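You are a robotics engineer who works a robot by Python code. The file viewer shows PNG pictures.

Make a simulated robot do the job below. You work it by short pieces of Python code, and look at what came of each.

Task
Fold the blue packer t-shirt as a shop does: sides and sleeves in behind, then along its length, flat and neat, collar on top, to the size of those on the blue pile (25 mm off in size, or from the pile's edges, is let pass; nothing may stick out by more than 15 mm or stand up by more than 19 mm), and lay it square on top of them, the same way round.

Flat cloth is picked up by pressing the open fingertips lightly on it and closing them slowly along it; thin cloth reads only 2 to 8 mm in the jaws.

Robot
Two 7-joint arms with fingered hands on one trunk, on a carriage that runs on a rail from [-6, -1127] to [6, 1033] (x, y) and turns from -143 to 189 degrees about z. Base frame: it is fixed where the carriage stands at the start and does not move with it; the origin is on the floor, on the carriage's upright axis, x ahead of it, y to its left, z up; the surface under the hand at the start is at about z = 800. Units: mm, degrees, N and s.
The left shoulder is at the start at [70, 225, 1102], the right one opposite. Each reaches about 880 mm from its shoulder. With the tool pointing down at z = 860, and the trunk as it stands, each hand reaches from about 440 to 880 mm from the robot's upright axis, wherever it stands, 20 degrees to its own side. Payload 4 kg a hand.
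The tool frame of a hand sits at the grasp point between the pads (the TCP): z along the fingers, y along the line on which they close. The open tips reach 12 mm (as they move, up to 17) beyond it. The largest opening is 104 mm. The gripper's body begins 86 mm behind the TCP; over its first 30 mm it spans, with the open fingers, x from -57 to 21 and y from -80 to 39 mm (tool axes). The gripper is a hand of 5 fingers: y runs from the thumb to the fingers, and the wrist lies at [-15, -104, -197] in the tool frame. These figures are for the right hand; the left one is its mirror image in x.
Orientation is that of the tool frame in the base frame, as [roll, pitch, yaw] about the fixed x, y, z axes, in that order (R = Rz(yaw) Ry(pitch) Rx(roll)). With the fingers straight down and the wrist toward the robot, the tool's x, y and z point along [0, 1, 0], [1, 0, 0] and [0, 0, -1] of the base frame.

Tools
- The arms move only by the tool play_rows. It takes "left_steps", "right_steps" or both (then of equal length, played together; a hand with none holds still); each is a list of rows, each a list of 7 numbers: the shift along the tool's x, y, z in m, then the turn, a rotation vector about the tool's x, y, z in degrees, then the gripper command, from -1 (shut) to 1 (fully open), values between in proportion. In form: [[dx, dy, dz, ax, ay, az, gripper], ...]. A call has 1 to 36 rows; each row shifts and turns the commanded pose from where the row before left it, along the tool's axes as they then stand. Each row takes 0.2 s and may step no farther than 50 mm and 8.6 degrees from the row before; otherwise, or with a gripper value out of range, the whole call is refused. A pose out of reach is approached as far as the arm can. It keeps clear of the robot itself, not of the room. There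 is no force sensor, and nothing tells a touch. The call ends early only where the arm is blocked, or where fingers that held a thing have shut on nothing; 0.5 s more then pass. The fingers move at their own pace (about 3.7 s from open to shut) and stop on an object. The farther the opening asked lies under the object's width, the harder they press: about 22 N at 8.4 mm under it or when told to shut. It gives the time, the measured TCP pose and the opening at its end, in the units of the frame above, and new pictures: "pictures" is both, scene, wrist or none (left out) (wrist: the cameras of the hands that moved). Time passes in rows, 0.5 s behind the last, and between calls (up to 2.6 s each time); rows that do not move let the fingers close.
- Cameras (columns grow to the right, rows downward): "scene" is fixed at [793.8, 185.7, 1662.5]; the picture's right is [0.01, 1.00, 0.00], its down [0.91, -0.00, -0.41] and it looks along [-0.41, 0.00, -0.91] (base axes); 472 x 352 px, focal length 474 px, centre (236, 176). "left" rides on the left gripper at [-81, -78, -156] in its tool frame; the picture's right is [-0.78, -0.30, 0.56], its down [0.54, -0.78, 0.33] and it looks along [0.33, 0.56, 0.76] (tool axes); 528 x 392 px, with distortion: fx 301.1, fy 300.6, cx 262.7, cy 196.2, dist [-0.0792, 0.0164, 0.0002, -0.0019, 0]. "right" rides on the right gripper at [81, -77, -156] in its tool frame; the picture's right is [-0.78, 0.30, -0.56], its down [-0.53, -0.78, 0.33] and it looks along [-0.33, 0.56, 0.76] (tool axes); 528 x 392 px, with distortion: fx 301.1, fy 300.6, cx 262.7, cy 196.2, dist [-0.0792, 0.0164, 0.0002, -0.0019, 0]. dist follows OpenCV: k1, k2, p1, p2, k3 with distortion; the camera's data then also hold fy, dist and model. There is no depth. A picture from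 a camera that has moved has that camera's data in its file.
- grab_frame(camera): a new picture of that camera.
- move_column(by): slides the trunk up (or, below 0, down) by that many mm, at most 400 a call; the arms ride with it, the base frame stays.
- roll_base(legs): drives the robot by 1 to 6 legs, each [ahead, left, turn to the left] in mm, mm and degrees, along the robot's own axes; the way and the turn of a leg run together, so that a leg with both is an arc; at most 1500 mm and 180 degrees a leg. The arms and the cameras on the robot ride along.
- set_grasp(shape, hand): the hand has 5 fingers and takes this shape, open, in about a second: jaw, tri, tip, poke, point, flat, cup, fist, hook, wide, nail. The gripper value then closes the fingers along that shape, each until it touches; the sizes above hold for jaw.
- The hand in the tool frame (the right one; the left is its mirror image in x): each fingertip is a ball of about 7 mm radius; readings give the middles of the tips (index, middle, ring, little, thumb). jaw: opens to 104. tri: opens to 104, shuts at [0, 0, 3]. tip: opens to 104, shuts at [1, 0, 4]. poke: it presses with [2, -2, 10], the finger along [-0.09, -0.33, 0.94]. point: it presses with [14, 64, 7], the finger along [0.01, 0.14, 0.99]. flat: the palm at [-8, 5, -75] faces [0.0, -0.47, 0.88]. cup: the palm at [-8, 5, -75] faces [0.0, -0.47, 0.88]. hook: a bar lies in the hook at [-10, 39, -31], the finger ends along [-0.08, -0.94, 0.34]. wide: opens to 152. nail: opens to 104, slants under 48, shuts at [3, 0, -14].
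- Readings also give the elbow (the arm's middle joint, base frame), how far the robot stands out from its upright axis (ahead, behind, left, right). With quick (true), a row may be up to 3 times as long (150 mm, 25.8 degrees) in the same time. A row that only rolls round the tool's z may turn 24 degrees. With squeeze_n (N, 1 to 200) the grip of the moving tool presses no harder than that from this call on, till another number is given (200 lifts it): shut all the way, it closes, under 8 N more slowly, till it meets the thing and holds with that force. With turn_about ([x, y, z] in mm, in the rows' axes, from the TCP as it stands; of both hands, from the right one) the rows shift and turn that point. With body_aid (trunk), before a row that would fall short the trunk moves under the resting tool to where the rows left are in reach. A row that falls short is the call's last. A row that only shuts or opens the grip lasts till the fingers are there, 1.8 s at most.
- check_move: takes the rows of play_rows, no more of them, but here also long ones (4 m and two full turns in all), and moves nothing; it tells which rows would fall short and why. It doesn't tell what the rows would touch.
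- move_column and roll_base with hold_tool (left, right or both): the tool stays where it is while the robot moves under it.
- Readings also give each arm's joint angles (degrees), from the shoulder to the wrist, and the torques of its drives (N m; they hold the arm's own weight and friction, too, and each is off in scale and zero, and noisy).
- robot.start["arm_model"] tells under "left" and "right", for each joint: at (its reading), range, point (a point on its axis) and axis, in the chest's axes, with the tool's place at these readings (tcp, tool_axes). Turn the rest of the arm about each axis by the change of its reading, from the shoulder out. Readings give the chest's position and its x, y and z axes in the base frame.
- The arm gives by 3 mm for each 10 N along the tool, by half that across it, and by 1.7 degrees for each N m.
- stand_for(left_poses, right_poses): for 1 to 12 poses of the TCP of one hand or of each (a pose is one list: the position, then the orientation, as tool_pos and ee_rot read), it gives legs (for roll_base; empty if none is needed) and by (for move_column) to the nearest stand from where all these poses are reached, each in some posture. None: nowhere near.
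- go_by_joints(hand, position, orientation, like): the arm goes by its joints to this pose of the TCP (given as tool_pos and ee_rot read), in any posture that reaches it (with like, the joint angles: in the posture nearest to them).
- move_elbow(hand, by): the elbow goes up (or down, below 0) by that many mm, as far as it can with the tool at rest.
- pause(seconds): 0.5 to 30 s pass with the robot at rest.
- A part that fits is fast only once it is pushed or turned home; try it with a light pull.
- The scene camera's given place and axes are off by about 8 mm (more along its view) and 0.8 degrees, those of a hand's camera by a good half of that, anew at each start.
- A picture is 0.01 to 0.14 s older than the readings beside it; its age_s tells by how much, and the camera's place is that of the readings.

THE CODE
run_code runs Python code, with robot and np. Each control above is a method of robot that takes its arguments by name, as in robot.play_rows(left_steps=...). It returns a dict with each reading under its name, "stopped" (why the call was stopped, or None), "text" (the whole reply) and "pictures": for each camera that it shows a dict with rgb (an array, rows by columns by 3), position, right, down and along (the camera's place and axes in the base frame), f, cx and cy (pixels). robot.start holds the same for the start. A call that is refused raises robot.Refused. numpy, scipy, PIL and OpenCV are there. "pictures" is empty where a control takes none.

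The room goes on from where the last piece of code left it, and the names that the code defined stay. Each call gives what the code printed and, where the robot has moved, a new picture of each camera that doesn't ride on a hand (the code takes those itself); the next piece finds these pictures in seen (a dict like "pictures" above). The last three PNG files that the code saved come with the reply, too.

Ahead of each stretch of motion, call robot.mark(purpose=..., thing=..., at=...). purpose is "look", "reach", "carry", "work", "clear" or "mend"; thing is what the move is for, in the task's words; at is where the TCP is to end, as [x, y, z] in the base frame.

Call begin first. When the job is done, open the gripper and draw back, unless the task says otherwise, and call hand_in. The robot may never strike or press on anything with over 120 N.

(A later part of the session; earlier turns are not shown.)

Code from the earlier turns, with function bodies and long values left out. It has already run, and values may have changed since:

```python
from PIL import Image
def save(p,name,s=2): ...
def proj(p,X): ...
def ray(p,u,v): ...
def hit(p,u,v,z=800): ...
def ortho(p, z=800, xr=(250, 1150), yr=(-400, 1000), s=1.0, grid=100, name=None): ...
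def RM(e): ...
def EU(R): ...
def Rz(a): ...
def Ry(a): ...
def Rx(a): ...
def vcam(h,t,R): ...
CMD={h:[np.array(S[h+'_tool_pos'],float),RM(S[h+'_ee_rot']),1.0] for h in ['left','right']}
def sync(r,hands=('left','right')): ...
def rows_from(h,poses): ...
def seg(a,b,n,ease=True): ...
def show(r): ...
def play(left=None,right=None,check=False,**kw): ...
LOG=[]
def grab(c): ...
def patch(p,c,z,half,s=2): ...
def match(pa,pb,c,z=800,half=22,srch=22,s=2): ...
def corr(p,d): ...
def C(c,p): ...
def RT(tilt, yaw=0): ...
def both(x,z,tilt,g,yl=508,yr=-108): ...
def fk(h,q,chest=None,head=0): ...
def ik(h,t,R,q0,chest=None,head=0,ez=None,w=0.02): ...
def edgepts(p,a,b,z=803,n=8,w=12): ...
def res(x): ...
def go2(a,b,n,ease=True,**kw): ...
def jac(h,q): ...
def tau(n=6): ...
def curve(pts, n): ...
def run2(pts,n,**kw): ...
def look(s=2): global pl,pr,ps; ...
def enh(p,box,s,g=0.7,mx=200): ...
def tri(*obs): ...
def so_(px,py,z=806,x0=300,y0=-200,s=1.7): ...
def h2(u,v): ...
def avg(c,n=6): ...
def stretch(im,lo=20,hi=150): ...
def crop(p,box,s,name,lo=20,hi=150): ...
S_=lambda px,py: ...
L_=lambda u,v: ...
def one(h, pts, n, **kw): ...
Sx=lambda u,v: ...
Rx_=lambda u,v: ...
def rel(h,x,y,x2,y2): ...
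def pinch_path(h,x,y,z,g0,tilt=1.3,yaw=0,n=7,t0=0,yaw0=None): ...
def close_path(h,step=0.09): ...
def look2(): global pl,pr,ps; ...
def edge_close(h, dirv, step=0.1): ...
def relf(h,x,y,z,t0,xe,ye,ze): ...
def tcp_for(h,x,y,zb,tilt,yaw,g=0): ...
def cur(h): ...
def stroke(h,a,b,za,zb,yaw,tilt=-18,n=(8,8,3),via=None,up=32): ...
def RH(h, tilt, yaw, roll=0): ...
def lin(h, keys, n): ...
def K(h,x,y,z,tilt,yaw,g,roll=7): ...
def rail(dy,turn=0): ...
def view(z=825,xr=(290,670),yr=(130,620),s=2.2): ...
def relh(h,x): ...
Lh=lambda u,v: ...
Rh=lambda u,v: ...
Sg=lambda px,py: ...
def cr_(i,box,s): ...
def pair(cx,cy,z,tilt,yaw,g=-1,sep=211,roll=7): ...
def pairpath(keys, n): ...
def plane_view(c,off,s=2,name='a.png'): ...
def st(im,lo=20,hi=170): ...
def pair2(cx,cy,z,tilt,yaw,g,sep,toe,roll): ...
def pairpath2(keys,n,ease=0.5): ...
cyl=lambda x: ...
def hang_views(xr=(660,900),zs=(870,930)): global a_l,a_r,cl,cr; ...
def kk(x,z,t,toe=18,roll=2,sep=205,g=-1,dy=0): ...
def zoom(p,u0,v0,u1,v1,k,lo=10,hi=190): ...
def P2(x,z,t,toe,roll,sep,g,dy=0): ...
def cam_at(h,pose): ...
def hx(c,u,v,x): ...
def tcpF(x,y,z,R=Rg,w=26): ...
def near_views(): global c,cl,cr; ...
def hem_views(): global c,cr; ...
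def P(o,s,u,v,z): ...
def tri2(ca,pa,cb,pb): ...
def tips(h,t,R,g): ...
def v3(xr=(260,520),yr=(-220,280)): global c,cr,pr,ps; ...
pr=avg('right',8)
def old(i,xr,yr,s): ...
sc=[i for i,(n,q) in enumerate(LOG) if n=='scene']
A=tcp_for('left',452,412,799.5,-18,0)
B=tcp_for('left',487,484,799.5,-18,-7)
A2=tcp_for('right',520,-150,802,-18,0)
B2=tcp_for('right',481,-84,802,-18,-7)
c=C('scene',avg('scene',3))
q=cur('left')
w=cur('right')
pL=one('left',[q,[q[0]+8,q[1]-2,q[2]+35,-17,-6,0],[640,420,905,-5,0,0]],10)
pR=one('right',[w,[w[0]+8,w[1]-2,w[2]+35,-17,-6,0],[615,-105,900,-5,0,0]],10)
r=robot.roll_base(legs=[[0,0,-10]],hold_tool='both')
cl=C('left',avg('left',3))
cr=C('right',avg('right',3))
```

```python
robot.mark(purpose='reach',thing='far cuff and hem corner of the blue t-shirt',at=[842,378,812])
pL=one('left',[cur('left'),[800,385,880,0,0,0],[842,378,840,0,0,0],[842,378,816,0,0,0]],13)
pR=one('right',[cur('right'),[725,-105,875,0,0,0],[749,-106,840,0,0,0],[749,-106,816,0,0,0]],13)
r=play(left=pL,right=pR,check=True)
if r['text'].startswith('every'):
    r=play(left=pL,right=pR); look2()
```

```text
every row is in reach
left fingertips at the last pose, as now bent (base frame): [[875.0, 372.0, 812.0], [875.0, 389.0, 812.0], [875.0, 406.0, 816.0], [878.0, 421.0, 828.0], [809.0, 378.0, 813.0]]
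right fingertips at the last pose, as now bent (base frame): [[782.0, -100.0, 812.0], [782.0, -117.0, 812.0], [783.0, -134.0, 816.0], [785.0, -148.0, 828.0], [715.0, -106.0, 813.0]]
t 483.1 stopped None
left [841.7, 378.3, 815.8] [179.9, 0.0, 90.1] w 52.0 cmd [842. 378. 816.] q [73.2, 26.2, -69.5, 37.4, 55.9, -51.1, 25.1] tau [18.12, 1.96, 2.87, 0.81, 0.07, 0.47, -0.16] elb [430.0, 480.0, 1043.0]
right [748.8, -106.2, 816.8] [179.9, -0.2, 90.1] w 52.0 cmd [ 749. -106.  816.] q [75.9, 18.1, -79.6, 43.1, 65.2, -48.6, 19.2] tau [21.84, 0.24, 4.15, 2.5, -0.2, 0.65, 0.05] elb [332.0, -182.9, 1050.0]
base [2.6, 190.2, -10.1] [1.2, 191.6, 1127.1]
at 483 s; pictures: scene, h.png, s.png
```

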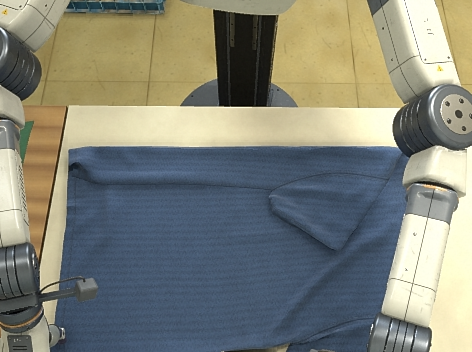

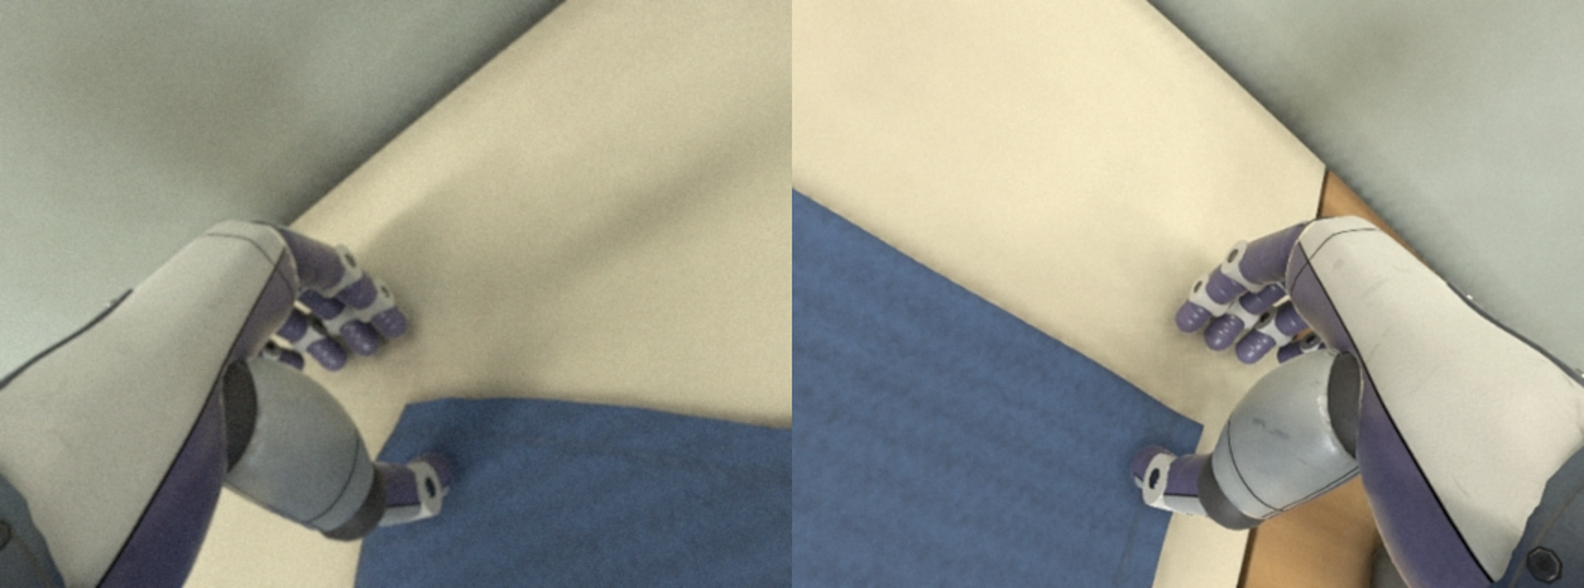

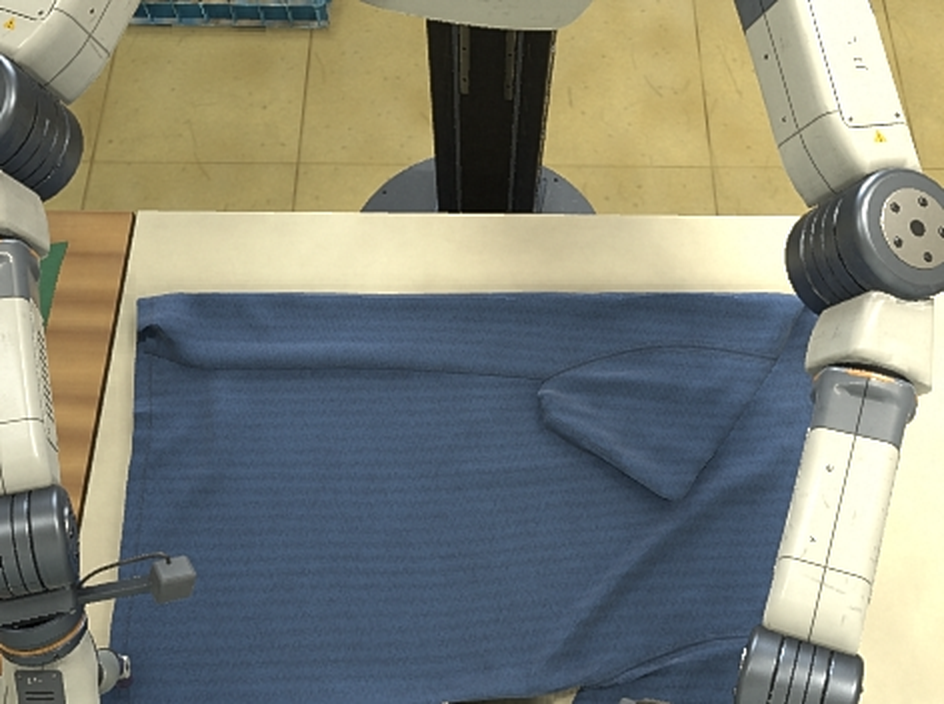

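```python
robot.mark(purpose='work',thing='far side and sleeve of the blue t-shirt',at=[812,378,850])
def down(h,z,n=2):
    q=cur(h); w=list(q); w[2]=z; return one(h,[q,w],n)
def seq(h,*fs):
    sv=[CMD[h][0].copy(),CMD[h][1].copy(),CMD[h][2]]; out=[]
    for f in fs:
        p=f(); out+=p; CMD[h]=[np.array(p[-1][0],float),p[-1][1],p[-1][2]]
    CMD[h]=sv; return out
pL=seq('left',lambda:down('left',811),lambda:edge_close('left',[1,0,0]))
pR=seq('right',lambda:down('right',810.5),lambda:edge_close('right',[1,0,0]))
r=play(left=pL,right=pR)
pL=one('left',[cur('left'),[810,378,850,0,0,-1]],5); pR=one('right',[cur('right'),[720,-106,840,0,0,-1]],5)
r=play(left=pL,right=pR); look2()
```

```text
t 487.2 stopped None
left [818.0, 377.9, 813.6] [179.6, 0.2, 90.2] w 3.7 cmd [818. 378. 811.] q [70.6, 32.0, -69.9, 49.9, 52.5, -53.6, 32.6] tau [15.14, 2.66, 2.76, 0.74, 0.06, 0.0, -0.19] elb [417.0, 514.0, 1035.0]
right [724.8, -105.1, 814.1] [179.8, -0.2, 90.2] w 0.0 cmd [ 725.  -106.   810.5] q [74.6, 23.5, -80.4, 54.0, 61.4, -49.9, 26.0] tau [18.09, 0.85, 3.55, 1.37, -0.27, 0.19, 0.03] elb [315.0, -212.0, 1046.0]
base [2.6, 190.2, -10.1] [0.2, 191.9, 1127.1]
t 489.0 stopped None
left [809.6, 377.4, 848.6] [179.9, 0.1, 90.2] w 1.6 cmd [810. 378. 850.] q [73.4, 35.1, -70.9, 56.3, 53.5, -58.2, 34.9] tau [18.15, 3.49, 4.25, 0.66, -0.12, 0.64, -0.18] elb [415.0, 530.0, 1051.0]
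right [720.2, -106.0, 840.0] [180.0, -0.2, 90.1] w 0.0 cmd [ 720. -106.  840.] q [76.4, 25.5, -79.5, 58.1, 61.4, -53.2, 27.3] tau [21.33, 1.38, 5.84, 2.25, -0.22, 0.66, 0.07] elb [312.0, -222.0, 1057.0]
base [2.6, 190.2, -10.1] [1.6, 191.6, 1127.4]
at 489 s; pictures: scene, h.png, s.png
```

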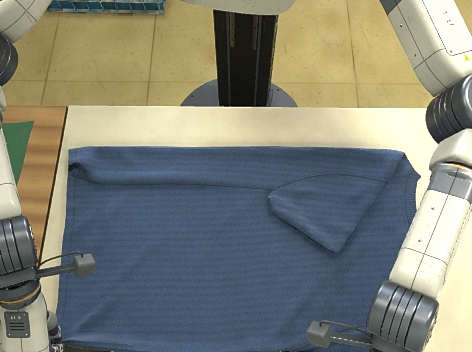

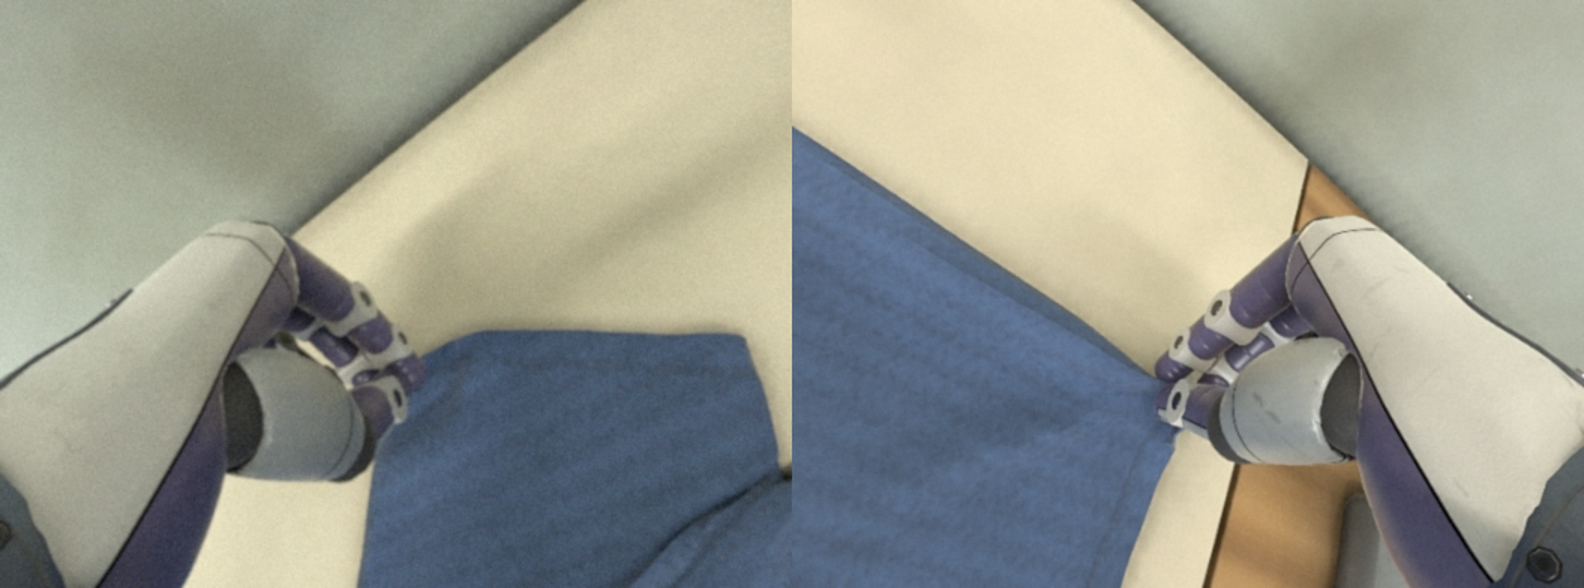

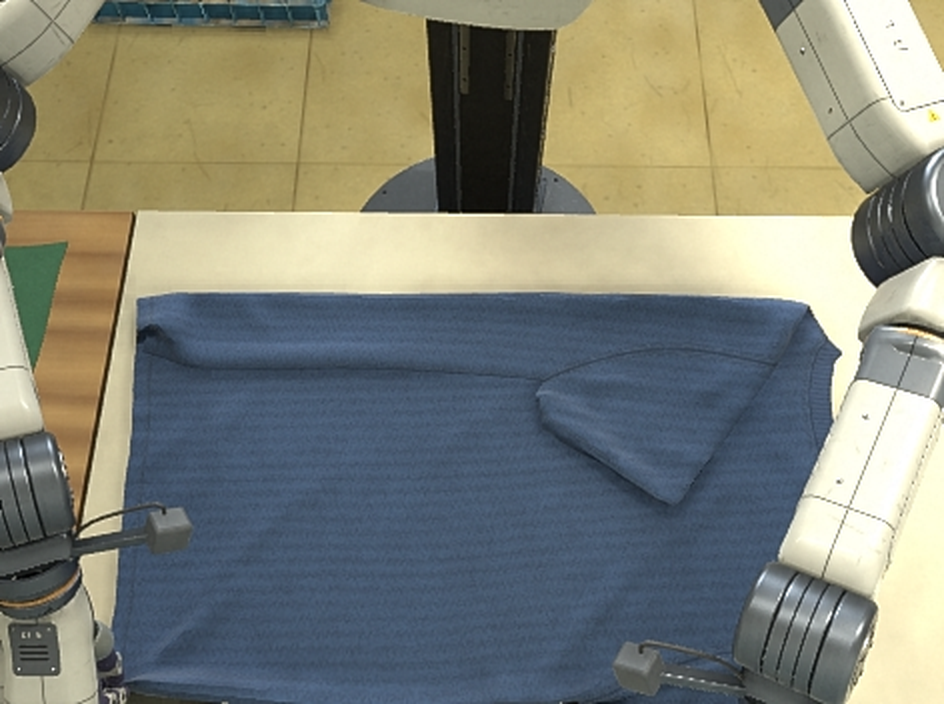

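```python
robot.mark(purpose='work',thing='far side and sleeve of the blue t-shirt',at=[610,378,950])
pL=one('left',[cur('left'),[770,378,905,3,0,-1],[700,378,942,7,0,-1],[615,378,952,12,0,-1]],12)
pR=one('right',[cur('right'),[698,-106,860,3,0,-1],[664,-106,877,7,0,-1],[622,-106,882,12,0,-1]],12)
r=play(left=pL,right=pR,check=True)
if r['text'].startswith('every'):
    r=play(left=pL,right=pR)
    r=robot.move_column(by=220,hold_tool='both'); show(r); sync(r)
    look2()
```

```text
every row is in reach
left fingertips at the last pose, as now bent (base frame): [[623.0, 373.0, 949.0], [620.0, 389.0, 951.0], [619.0, 406.0, 953.0], [618.0, 421.0, 965.0], [618.0, 379.0, 954.0]]
right fingertips at the last pose, as now bent (base frame): [[630.0, -100.0, 879.0], [623.0, -118.0, 879.0], [621.0, -134.0, 881.0], [620.0, -149.0, 894.0], [617.0, -106.0, 877.0]]
t 490.3 stopped stopped in row 5 (left hand): the held thing left the tool; the commanded pose is now the measured one
left [766.5, 377.4, 906.6] [176.5, 0.0, 90.2] w 0.0 cmd [615. 378. 952.] q [74.5, 44.4, -69.5, 76.6, 50.0, -65.9, 44.0] tau [15.76, 3.79, 5.09, 0.61, -0.19, 0.49, -0.16] elb [393.0, 579.0, 1065.0]
right [694.1, -105.8, 863.1] [176.6, -0.1, 90.1] w 0.0 cmd [ 622. -106.  882.] q [77.5, 32.6, -81.3, 71.7, 57.1, -53.9, 36.0] tau [20.17, 1.38, 6.31, 2.09, -0.51, 0.49, 0.04] elb [289.0, -257.0, 1065.0]
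base [2.7, 190.2, -10.1] [0.5, 191.7, 1126.5]
t 494.7 stopped None
left [767.5, 377.6, 905.3] [176.6, -0.1, 90.2] w 0.0 cmd [615. 378. 952.] q [57.6, 35.4, -74.3, 58.0, 38.3, -41.7, 49.9] tau [16.71, 6.23, 4.06, 1.2, -0.16, 0.48, -0.11] elb [383.0, 537.0, 1196.0]
right [695.0, -105.8, 861.6] [176.8, -0.1, 90.1] w 0.0 cmd [ 622. -106.  882.] q [60.4, 19.7, -85.2, 44.1, 51.8, -29.2, 32.1] tau [20.12, 1.76, 3.72, 2.53, -0.21, 0.59, 0.0] elb [295.0, -186.0, 1186.0]
base [2.6, 190.2, -10.1] [1.6, 191.6, 1345.9]
at 495 s; pictures: scene, h.png, s.png
```

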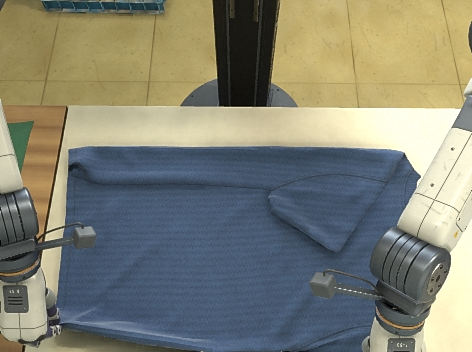

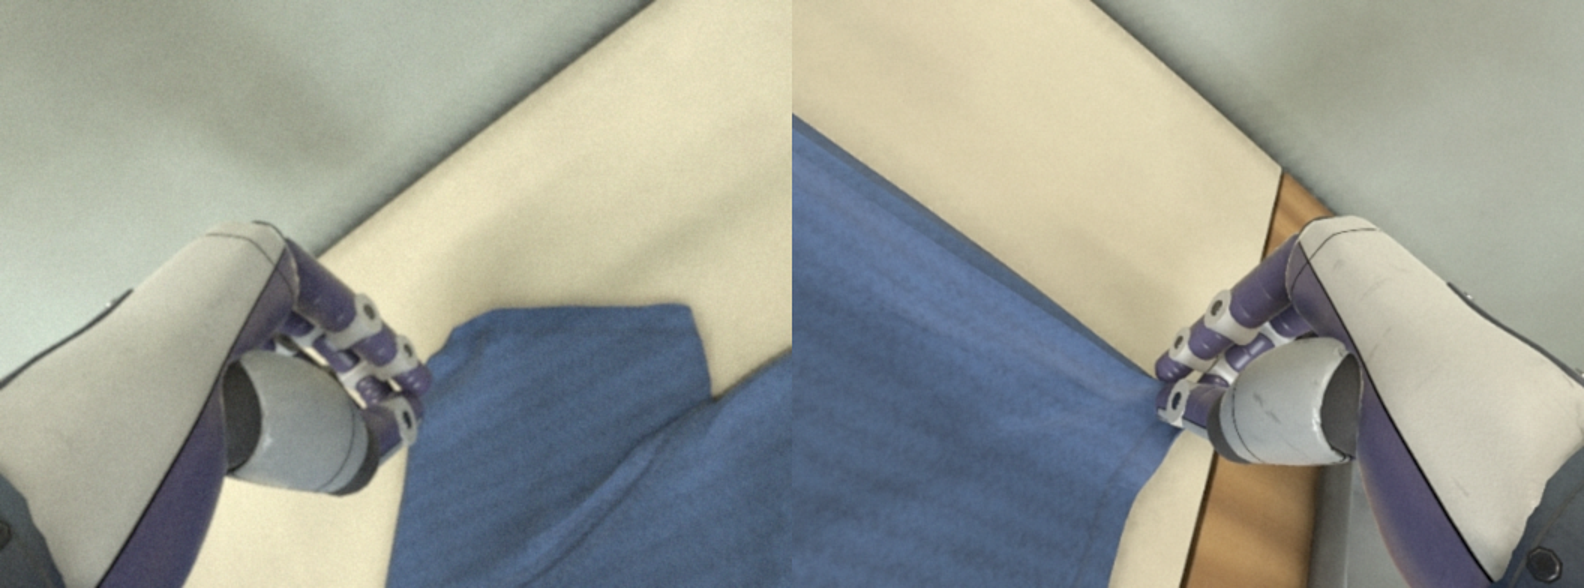

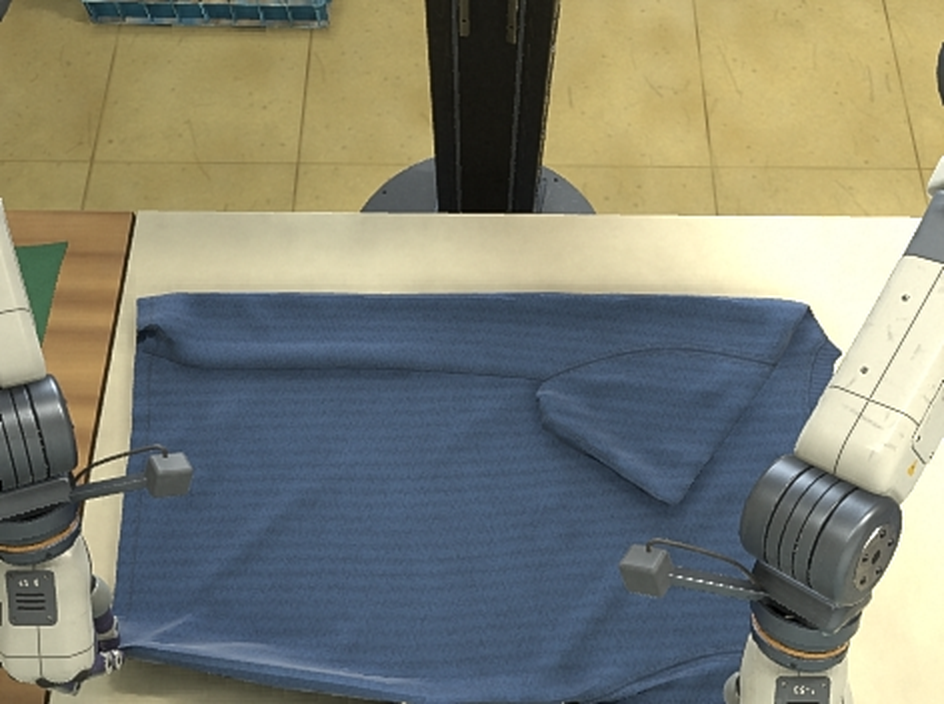

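```python
_play=play
def play(left=None,right=None,check=False,**kw):
    r=_play(left,right,check,**kw)
    if not check and r['stopped']:
        sync(r); raise RuntimeError('stopped: '+str(r['stopped']))
    return r
cl=C('left',avg('left',4))
Image.fromarray(st(ortho(cl,803,(660,900),(220,480),5,25),10,200)).save('a.png')
print(CMD['left'][0],CMD['right'][0],cur('left'),cur('right'))
```

```text
[767.5 377.6 905.3] [ 695.  -105.8  861.6] [np.float64(767.5), np.float64(377.6), np.float64(905.3), np.float64(3.3999948154181387), np.float64(0.19405890833095082), -1.0] [np.float64(695.0), np.float64(-105.8), np.float64(861.6), np.float64(3.199995121048521), np.float64(0.0944091348752784), -1.0]
at 495 s; pictures: a.png
```

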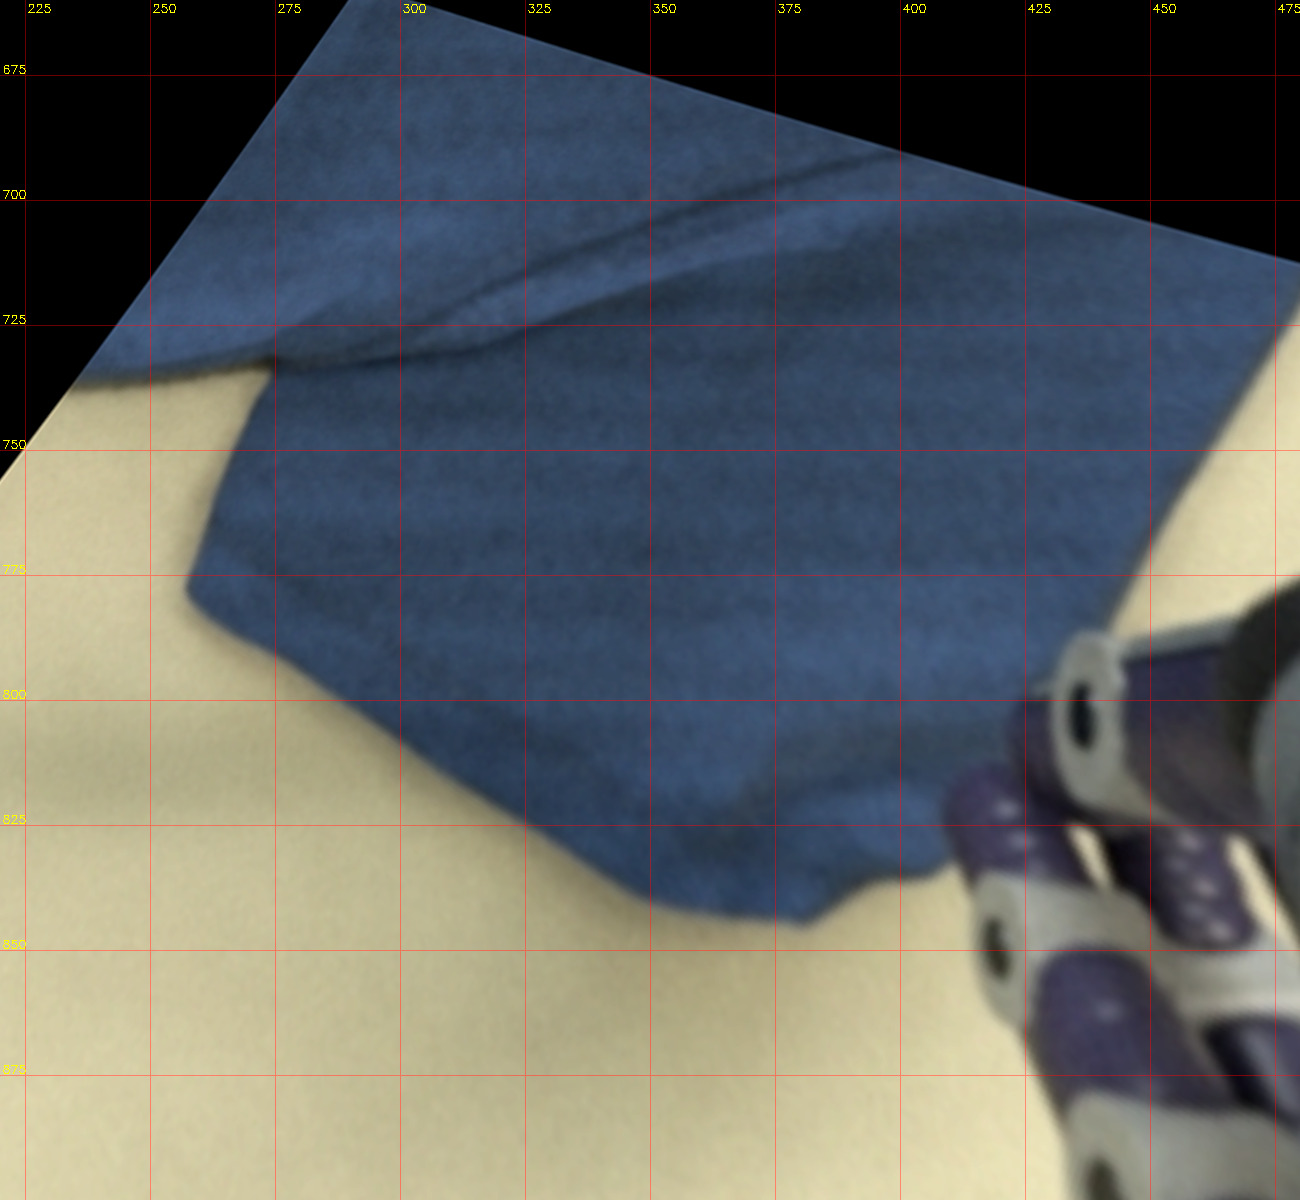

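```python
robot.mark(purpose='mend',thing='far cuff of the blue t-shirt',at=[829,372,811])
r=robot.move_column(by=-135,hold_tool='both'); show(r); sync(r)
t,R,g=CMD['left']
pL=one('left',[cur('left'),[800,374,890,1,0,-0.45],[827,372,855,0,0,0.1],[829,372,830,0,0,0.1],[829,372,811,0,0,0.1]],15)
r=play(left=pL,check=True)
if r['text'].startswith('every'):
    r=play(left=pL)
    pl=grab('left'); a1=pl['rgb']
    r=play(left=edge_close('left',[1,0,0]))
    pl=grab('left'); a2=pl['rgb']
    Image.fromarray(st(np.hstack([a1,a2]),10,200)).resize((1584,588),Image.BICUBIC).save('a.png')
```

```text
t 497.6 stopped None
left [767.1, 377.3, 906.1] [176.6, 0.0, 90.2] w 0.0 cmd [767.5 377.6 905.3] q [67.2, 42.9, -71.8, 73.2, 45.0, -57.0, 47.4] tau [15.75, 4.12, 4.92, 0.66, -0.26, 0.61, -0.1] elb [387.0, 573.0, 1117.0]
right [694.7, -105.9, 863.3] [176.8, -0.1, 90.1] w 0.0 cmd [ 695.  -105.8  861.6] q [70.5, 29.9, -83.4, 65.8, 52.5, -45.4, 37.3] tau [19.01, 0.64, 5.42, 1.96, -0.37, 0.73, -0.01] elb [288.0, -242.0, 1114.0]
base [2.6, 190.2, -10.1] [1.5, 191.6, 1212.9]
every row is in reach
left fingertips at the last pose, as now bent (base frame): [[833.0, 366.0, 807.0], [831.0, 383.0, 807.0], [833.0, 400.0, 811.0], [835.0, 415.0, 823.0], [823.0, 373.0, 809.0]]
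t 501.2 stopped None
left [829.5, 371.6, 815.1] [179.8, 0.1, 90.0] w 55.0 cmd [829. 372. 811.] q [66.5, 21.7, -68.8, 29.7, 54.2, -41.9, 24.2] tau [14.94, 3.13, 1.55, 0.74, 0.01, 0.1, -0.12] elb [422.0, 456.0, 1091.0]
right [694.0, -106.1, 862.9] [176.7, -0.1, 90.1] w 0.0 cmd [ 694.7 -105.9  863.3] q [70.4, 29.9, -83.4, 65.7, 52.5, -45.3, 37.3] tau [18.98, 1.71, 5.54, 2.13, -0.3, 0.64, -0.01] elb [288.0, -242.0, 1113.0]
base [2.6, 190.2, -10.1] [0.4, 191.3, 1212.9]
t 504.5 stopped None
left [804.3, 371.7, 814.5] [179.5, 0.2, 90.0] w 6.7 cmd [802.4 372.  811. ] q [63.3, 29.3, -70.0, 45.9, 48.3, -45.4, 35.0] tau [14.24, 4.05, 2.41, 0.75, 0.07, 0.0, -0.21] elb [407.0, 501.0, 1082.0]
right [694.1, -105.9, 862.8] [176.7, -0.1, 90.1] w 0.0 cmd [ 694.7 -105.9  863.3] q [70.5, 29.9, -83.4, 65.7, 52.5, -45.3, 37.3] tau [19.81, 0.82, 6.3, 2.31, -0.28, 0.56, -0.01] elb [288.0, -242.0, 1113.0]
base [2.6, 190.2, -10.1] [0.6, 191.5, 1212.8]
at 505 s; pictures: scene, a.png
```

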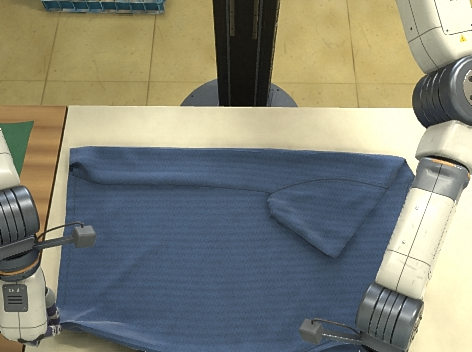

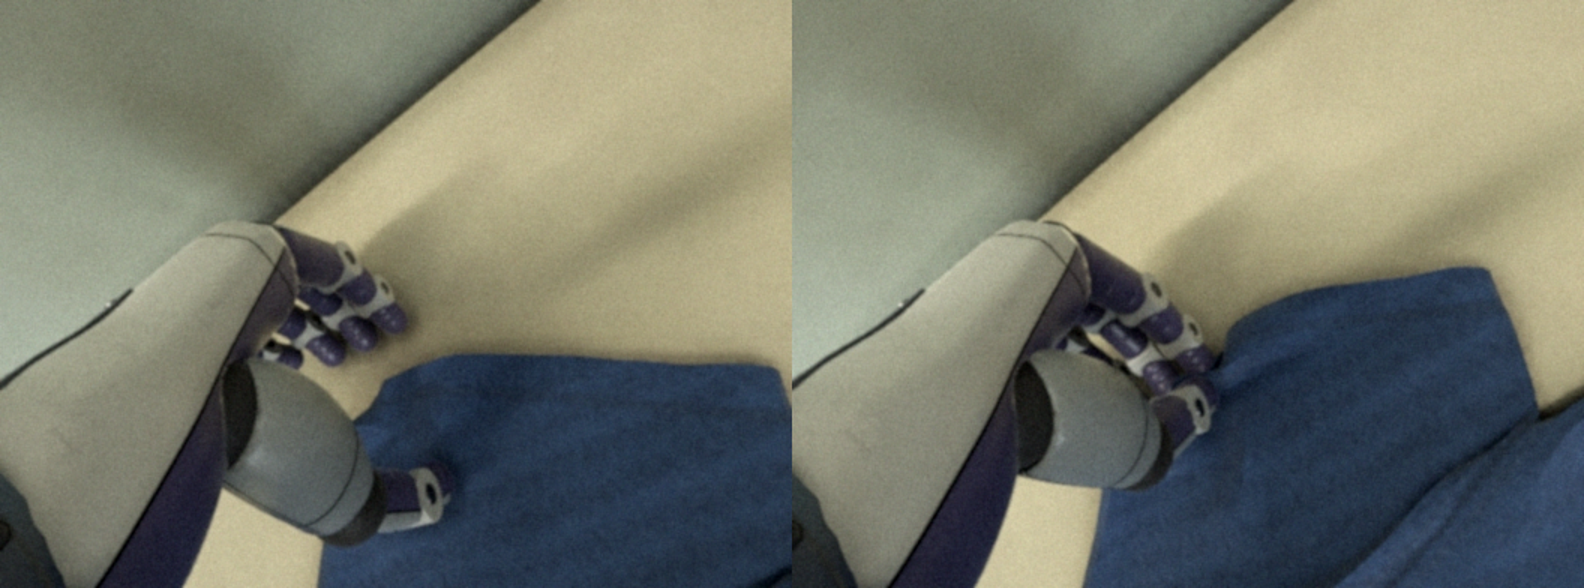

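```python
robot.mark(purpose='work',thing='far side and sleeve of the blue t-shirt',at=[620,372,945])
pL=one('left',[cur('left'),[795,372,850,0,0,-1],[765,372,902,3,0,-1]],7)
r=play(left=pL)
pL=one('left',[cur('left'),[700,372,936,7,0,-1],[622,372,945,12,0,-1]],9)
pR=one('right',[cur('right'),[664,-106,877,7,0,-1],[622,-106,882,12,0,-1]],9)
r=play(left=pL,right=pR)
look2(); c=C('scene',avg('scene',3))
Image.fromarray(st(ortho(c,803,(280,760),(-220,620),1.65,50),10,190)).save('s.png')
```

```text
t 506.3 stopped None
left [765.1, 372.0, 901.8] [176.8, -0.1, 90.1] w 6.4 cmd [765. 372. 902.] q [66.1, 42.2, -70.3, 73.2, 44.0, -57.8, 47.3] tau [15.88, 4.38, 5.07, 0.83, -0.23, 0.54, -0.16] elb [388.0, 569.9, 1111.0]
right [694.5, -105.8, 862.6] [176.8, -0.1, 90.1] w 0.0 cmd [ 694.7 -105.9  863.3] q [70.5, 29.9, -83.4, 65.8, 52.6, -45.3, 37.3] tau [20.02, 1.17, 6.2, 2.64, -0.34, 0.5, 0.09] elb [288.0, -242.0, 1113.0]
base [2.7, 190.2, -10.1] [1.2, 191.7, 1212.5]
t 508.9 stopped None
left [622.2, 372.2, 944.2] [168.0, -0.1, 90.1] w 6.4 cmd [622. 372. 945.] q [60.0, 62.0, -71.4, 116.5, 28.2, -68.7, 72.0] tau [11.67, 6.13, 5.19, 0.69, -0.45, 0.34, -0.16] elb [313.0, 661.0, 1128.0]
right [621.6, -106.0, 881.0] [168.0, 0.2, 90.0] w 0.0 cmd [ 622. -106.  882.] q [64.0, 44.7, -80.5, 93.7, 31.4, -48.0, 56.8] tau [16.62, 1.85, 7.3, 2.44, -0.48, 0.4, -0.01] elb [220.0, -304.0, 1102.0]
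base [2.6, 190.2, -10.1] [1.7, 191.6, 1210.8]
at 510 s; pictures: scene, h.png, s.png
```

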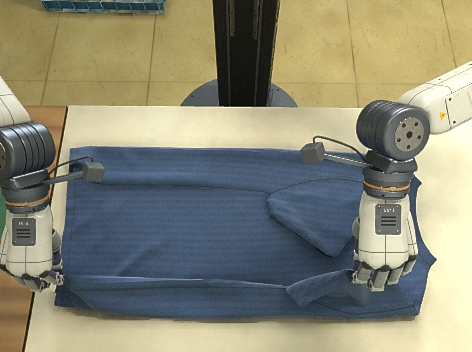

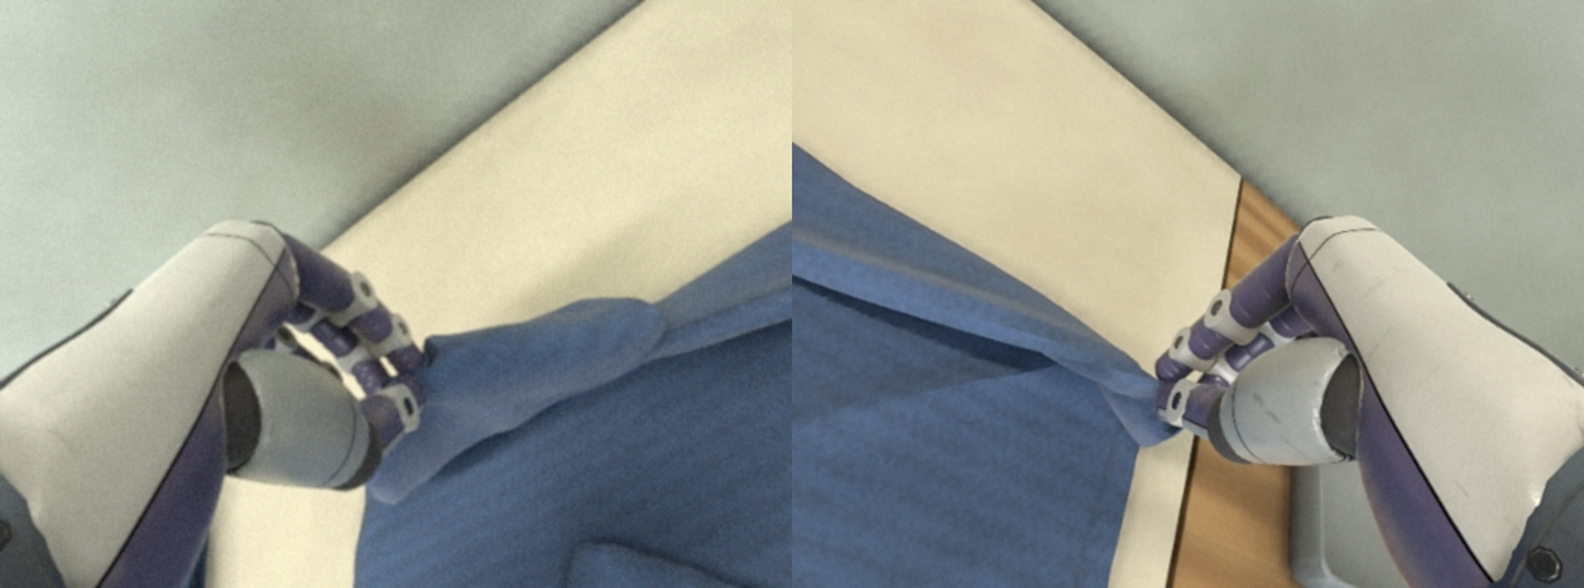

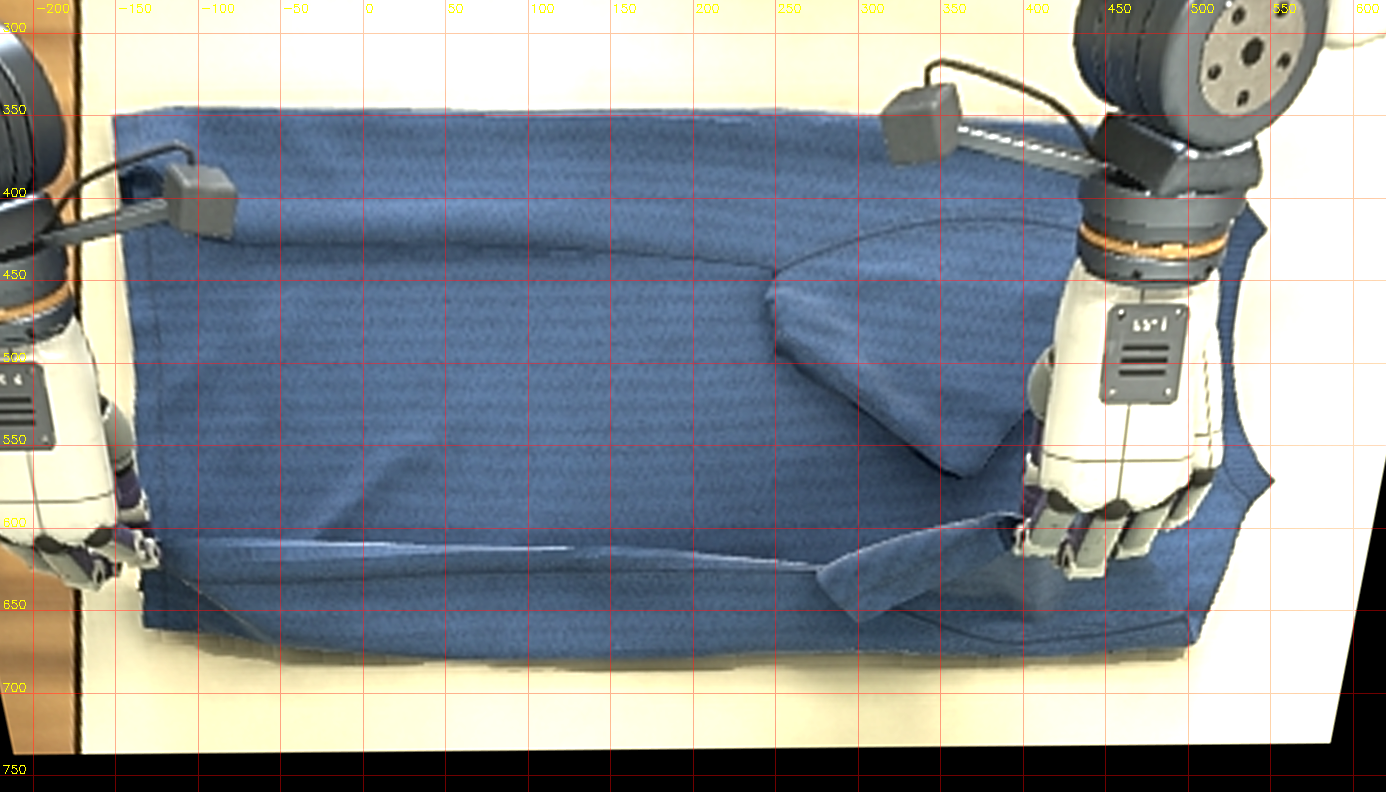

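```python
robot.mark(purpose='work',thing='far side and sleeve of the blue t-shirt',at=[470,372,850])
pL=one('left',[cur('left'),[548,372,926,20,0,-1],[495,372,885,28,0,-1],[472,372,852,32,0,-1]],12)
pR=one('right',[cur('right'),[580,-106,870,20,0,-1],[548,-106,850,28,0,-1],[535,-106,834,32,0,-1]],12)
r=play(left=pL,right=pR,check=True)
if r['text'].startswith('every'):
    r=play(left=pL,right=pR)
    look2(); c=C('scene',avg('scene',3))
    Image.fromarray(st(ortho(c,806,(280,760),(-220,620),1.65,50),10,190)).save('s.png')
```

```text
every row is in reach
left fingertips at the last pose, as now bent (base frame): [[485.0, 365.0, 855.0], [482.0, 383.0, 855.0], [477.0, 400.0, 855.0], [473.0, 415.0, 867.0], [471.0, 370.0, 851.0]]
right fingertips at the last pose, as now bent (base frame): [[544.0, -100.0, 832.0], [537.0, -118.0, 830.0], [535.0, -134.0, 831.0], [529.0, -149.0, 843.0], [532.0, -106.0, 826.0]]
t 513.2 stopped None
left [472.8, 372.6, 852.4] [148.2, 0.2, 90.0] w 6.4 cmd [472. 372. 852.] q [30.2, 66.1, -85.1, 132.9, -34.5, -78.9, 105.1] tau [6.34, 11.21, 3.13, 2.91, -0.63, -0.17, -0.12] elb [241.0, 685.0, 1078.0]
right [534.7, -105.8, 833.0] [147.9, 0.0, 90.0] w 0.0 cmd [ 535. -106.  834.] q [36.3, 54.2, -72.6, 108.8, -23.9, -43.1, 91.0] tau [11.01, 5.68, 5.6, 4.66, -0.75, -0.03, 0.06] elb [115.0, -326.0, 1043.0]
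base [2.6, 190.2, -10.1] [1.5, 191.6, 1212.3]
at 514 s; pictures: scene, h.png, s.png
```

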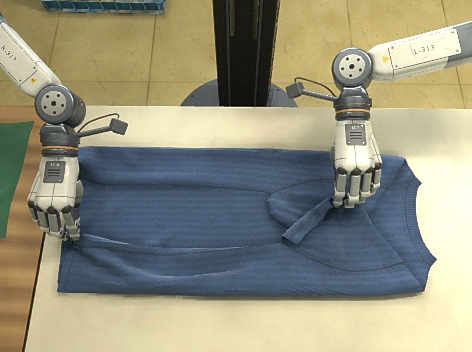

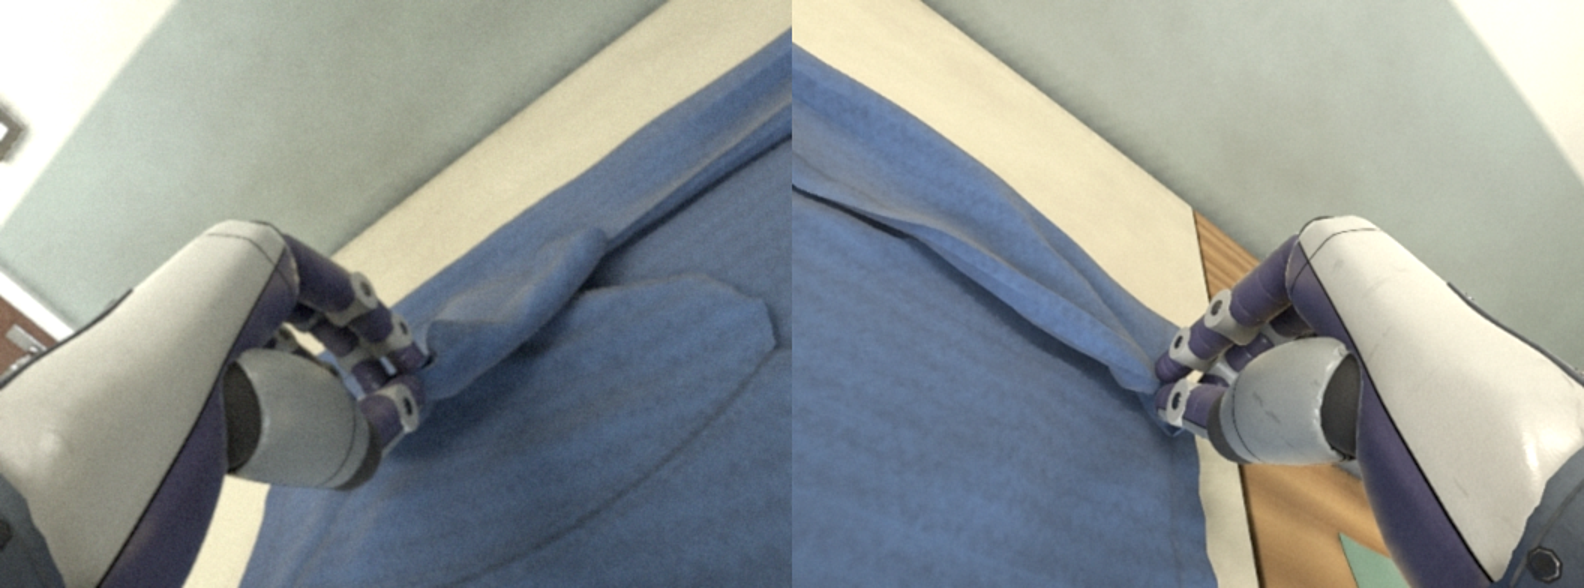

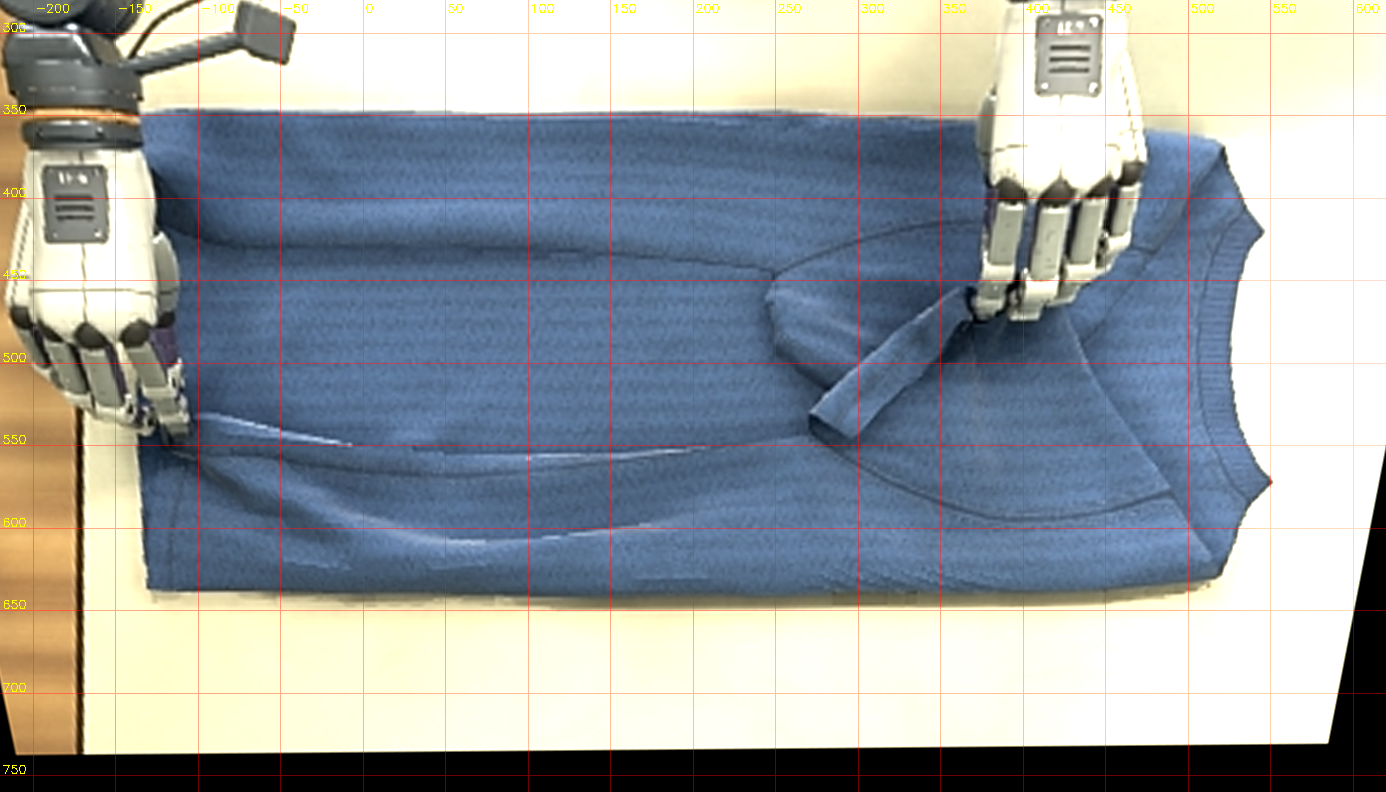

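```python
robot.mark(purpose='work',thing='far side and sleeve of the blue t-shirt',at=[450,381,829])
pL=one('left',[cur('left'),[458,378,842,35,0,-1],[450,381,829,38,0,-1]],7)
pR=one('right',[cur('right'),[512,-106,830,35,0,-1],[503,-106,821,38,0,-1]],7)
r=play(left=pL,right=pR,check=True)
if r['text'].startswith('every'):
    r=play(left=pL,right=pR)
    look2(); c=C('scene',avg('scene',3))
    Image.fromarray(st(ortho(c,808,(280,760),(-220,620),1.65,50),10,190)).save('s.png')
```

```text
every row is in reach
left fingertips at the last pose, as now bent (base frame): [[462.0, 374.0, 833.0], [460.0, 392.0, 833.0], [455.0, 409.0, 833.0], [449.0, 424.0, 843.0], [449.0, 379.0, 828.0]]
right fingertips at the last pose, as now bent (base frame): [[512.0, -100.0, 820.0], [505.0, -118.0, 817.0], [503.0, -134.0, 818.0], [497.0, -149.0, 830.0], [501.0, -106.0, 813.0]]
t 515.7 stopped None
left [450.3, 381.7, 829.3] [141.8, 0.1, 89.8] w 6.4 cmd [450. 381. 829.] q [23.5, 64.6, -88.4, 128.6, -49.9, -82.0, 112.1] tau [5.14, 10.86, 2.49, 2.7, -0.6, -0.47, -0.17] elb [226.0, 684.0, 1062.0]
right [503.0, -105.7, 819.2] [142.1, 0.1, 90.0] w 0.0 cmd [ 503. -106.  821.] q [26.4, 55.4, -69.5, 110.1, -42.3, -43.9, 102.0] tau [9.28, 6.55, 5.07, 4.19, -0.78, -0.3, 0.0] elb [82.0, -325.0, 1029.0]
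base [2.7, 190.2, -10.1] [1.4, 191.6, 1212.3]
at 521 s; pictures: scene, h.png, s.png
```

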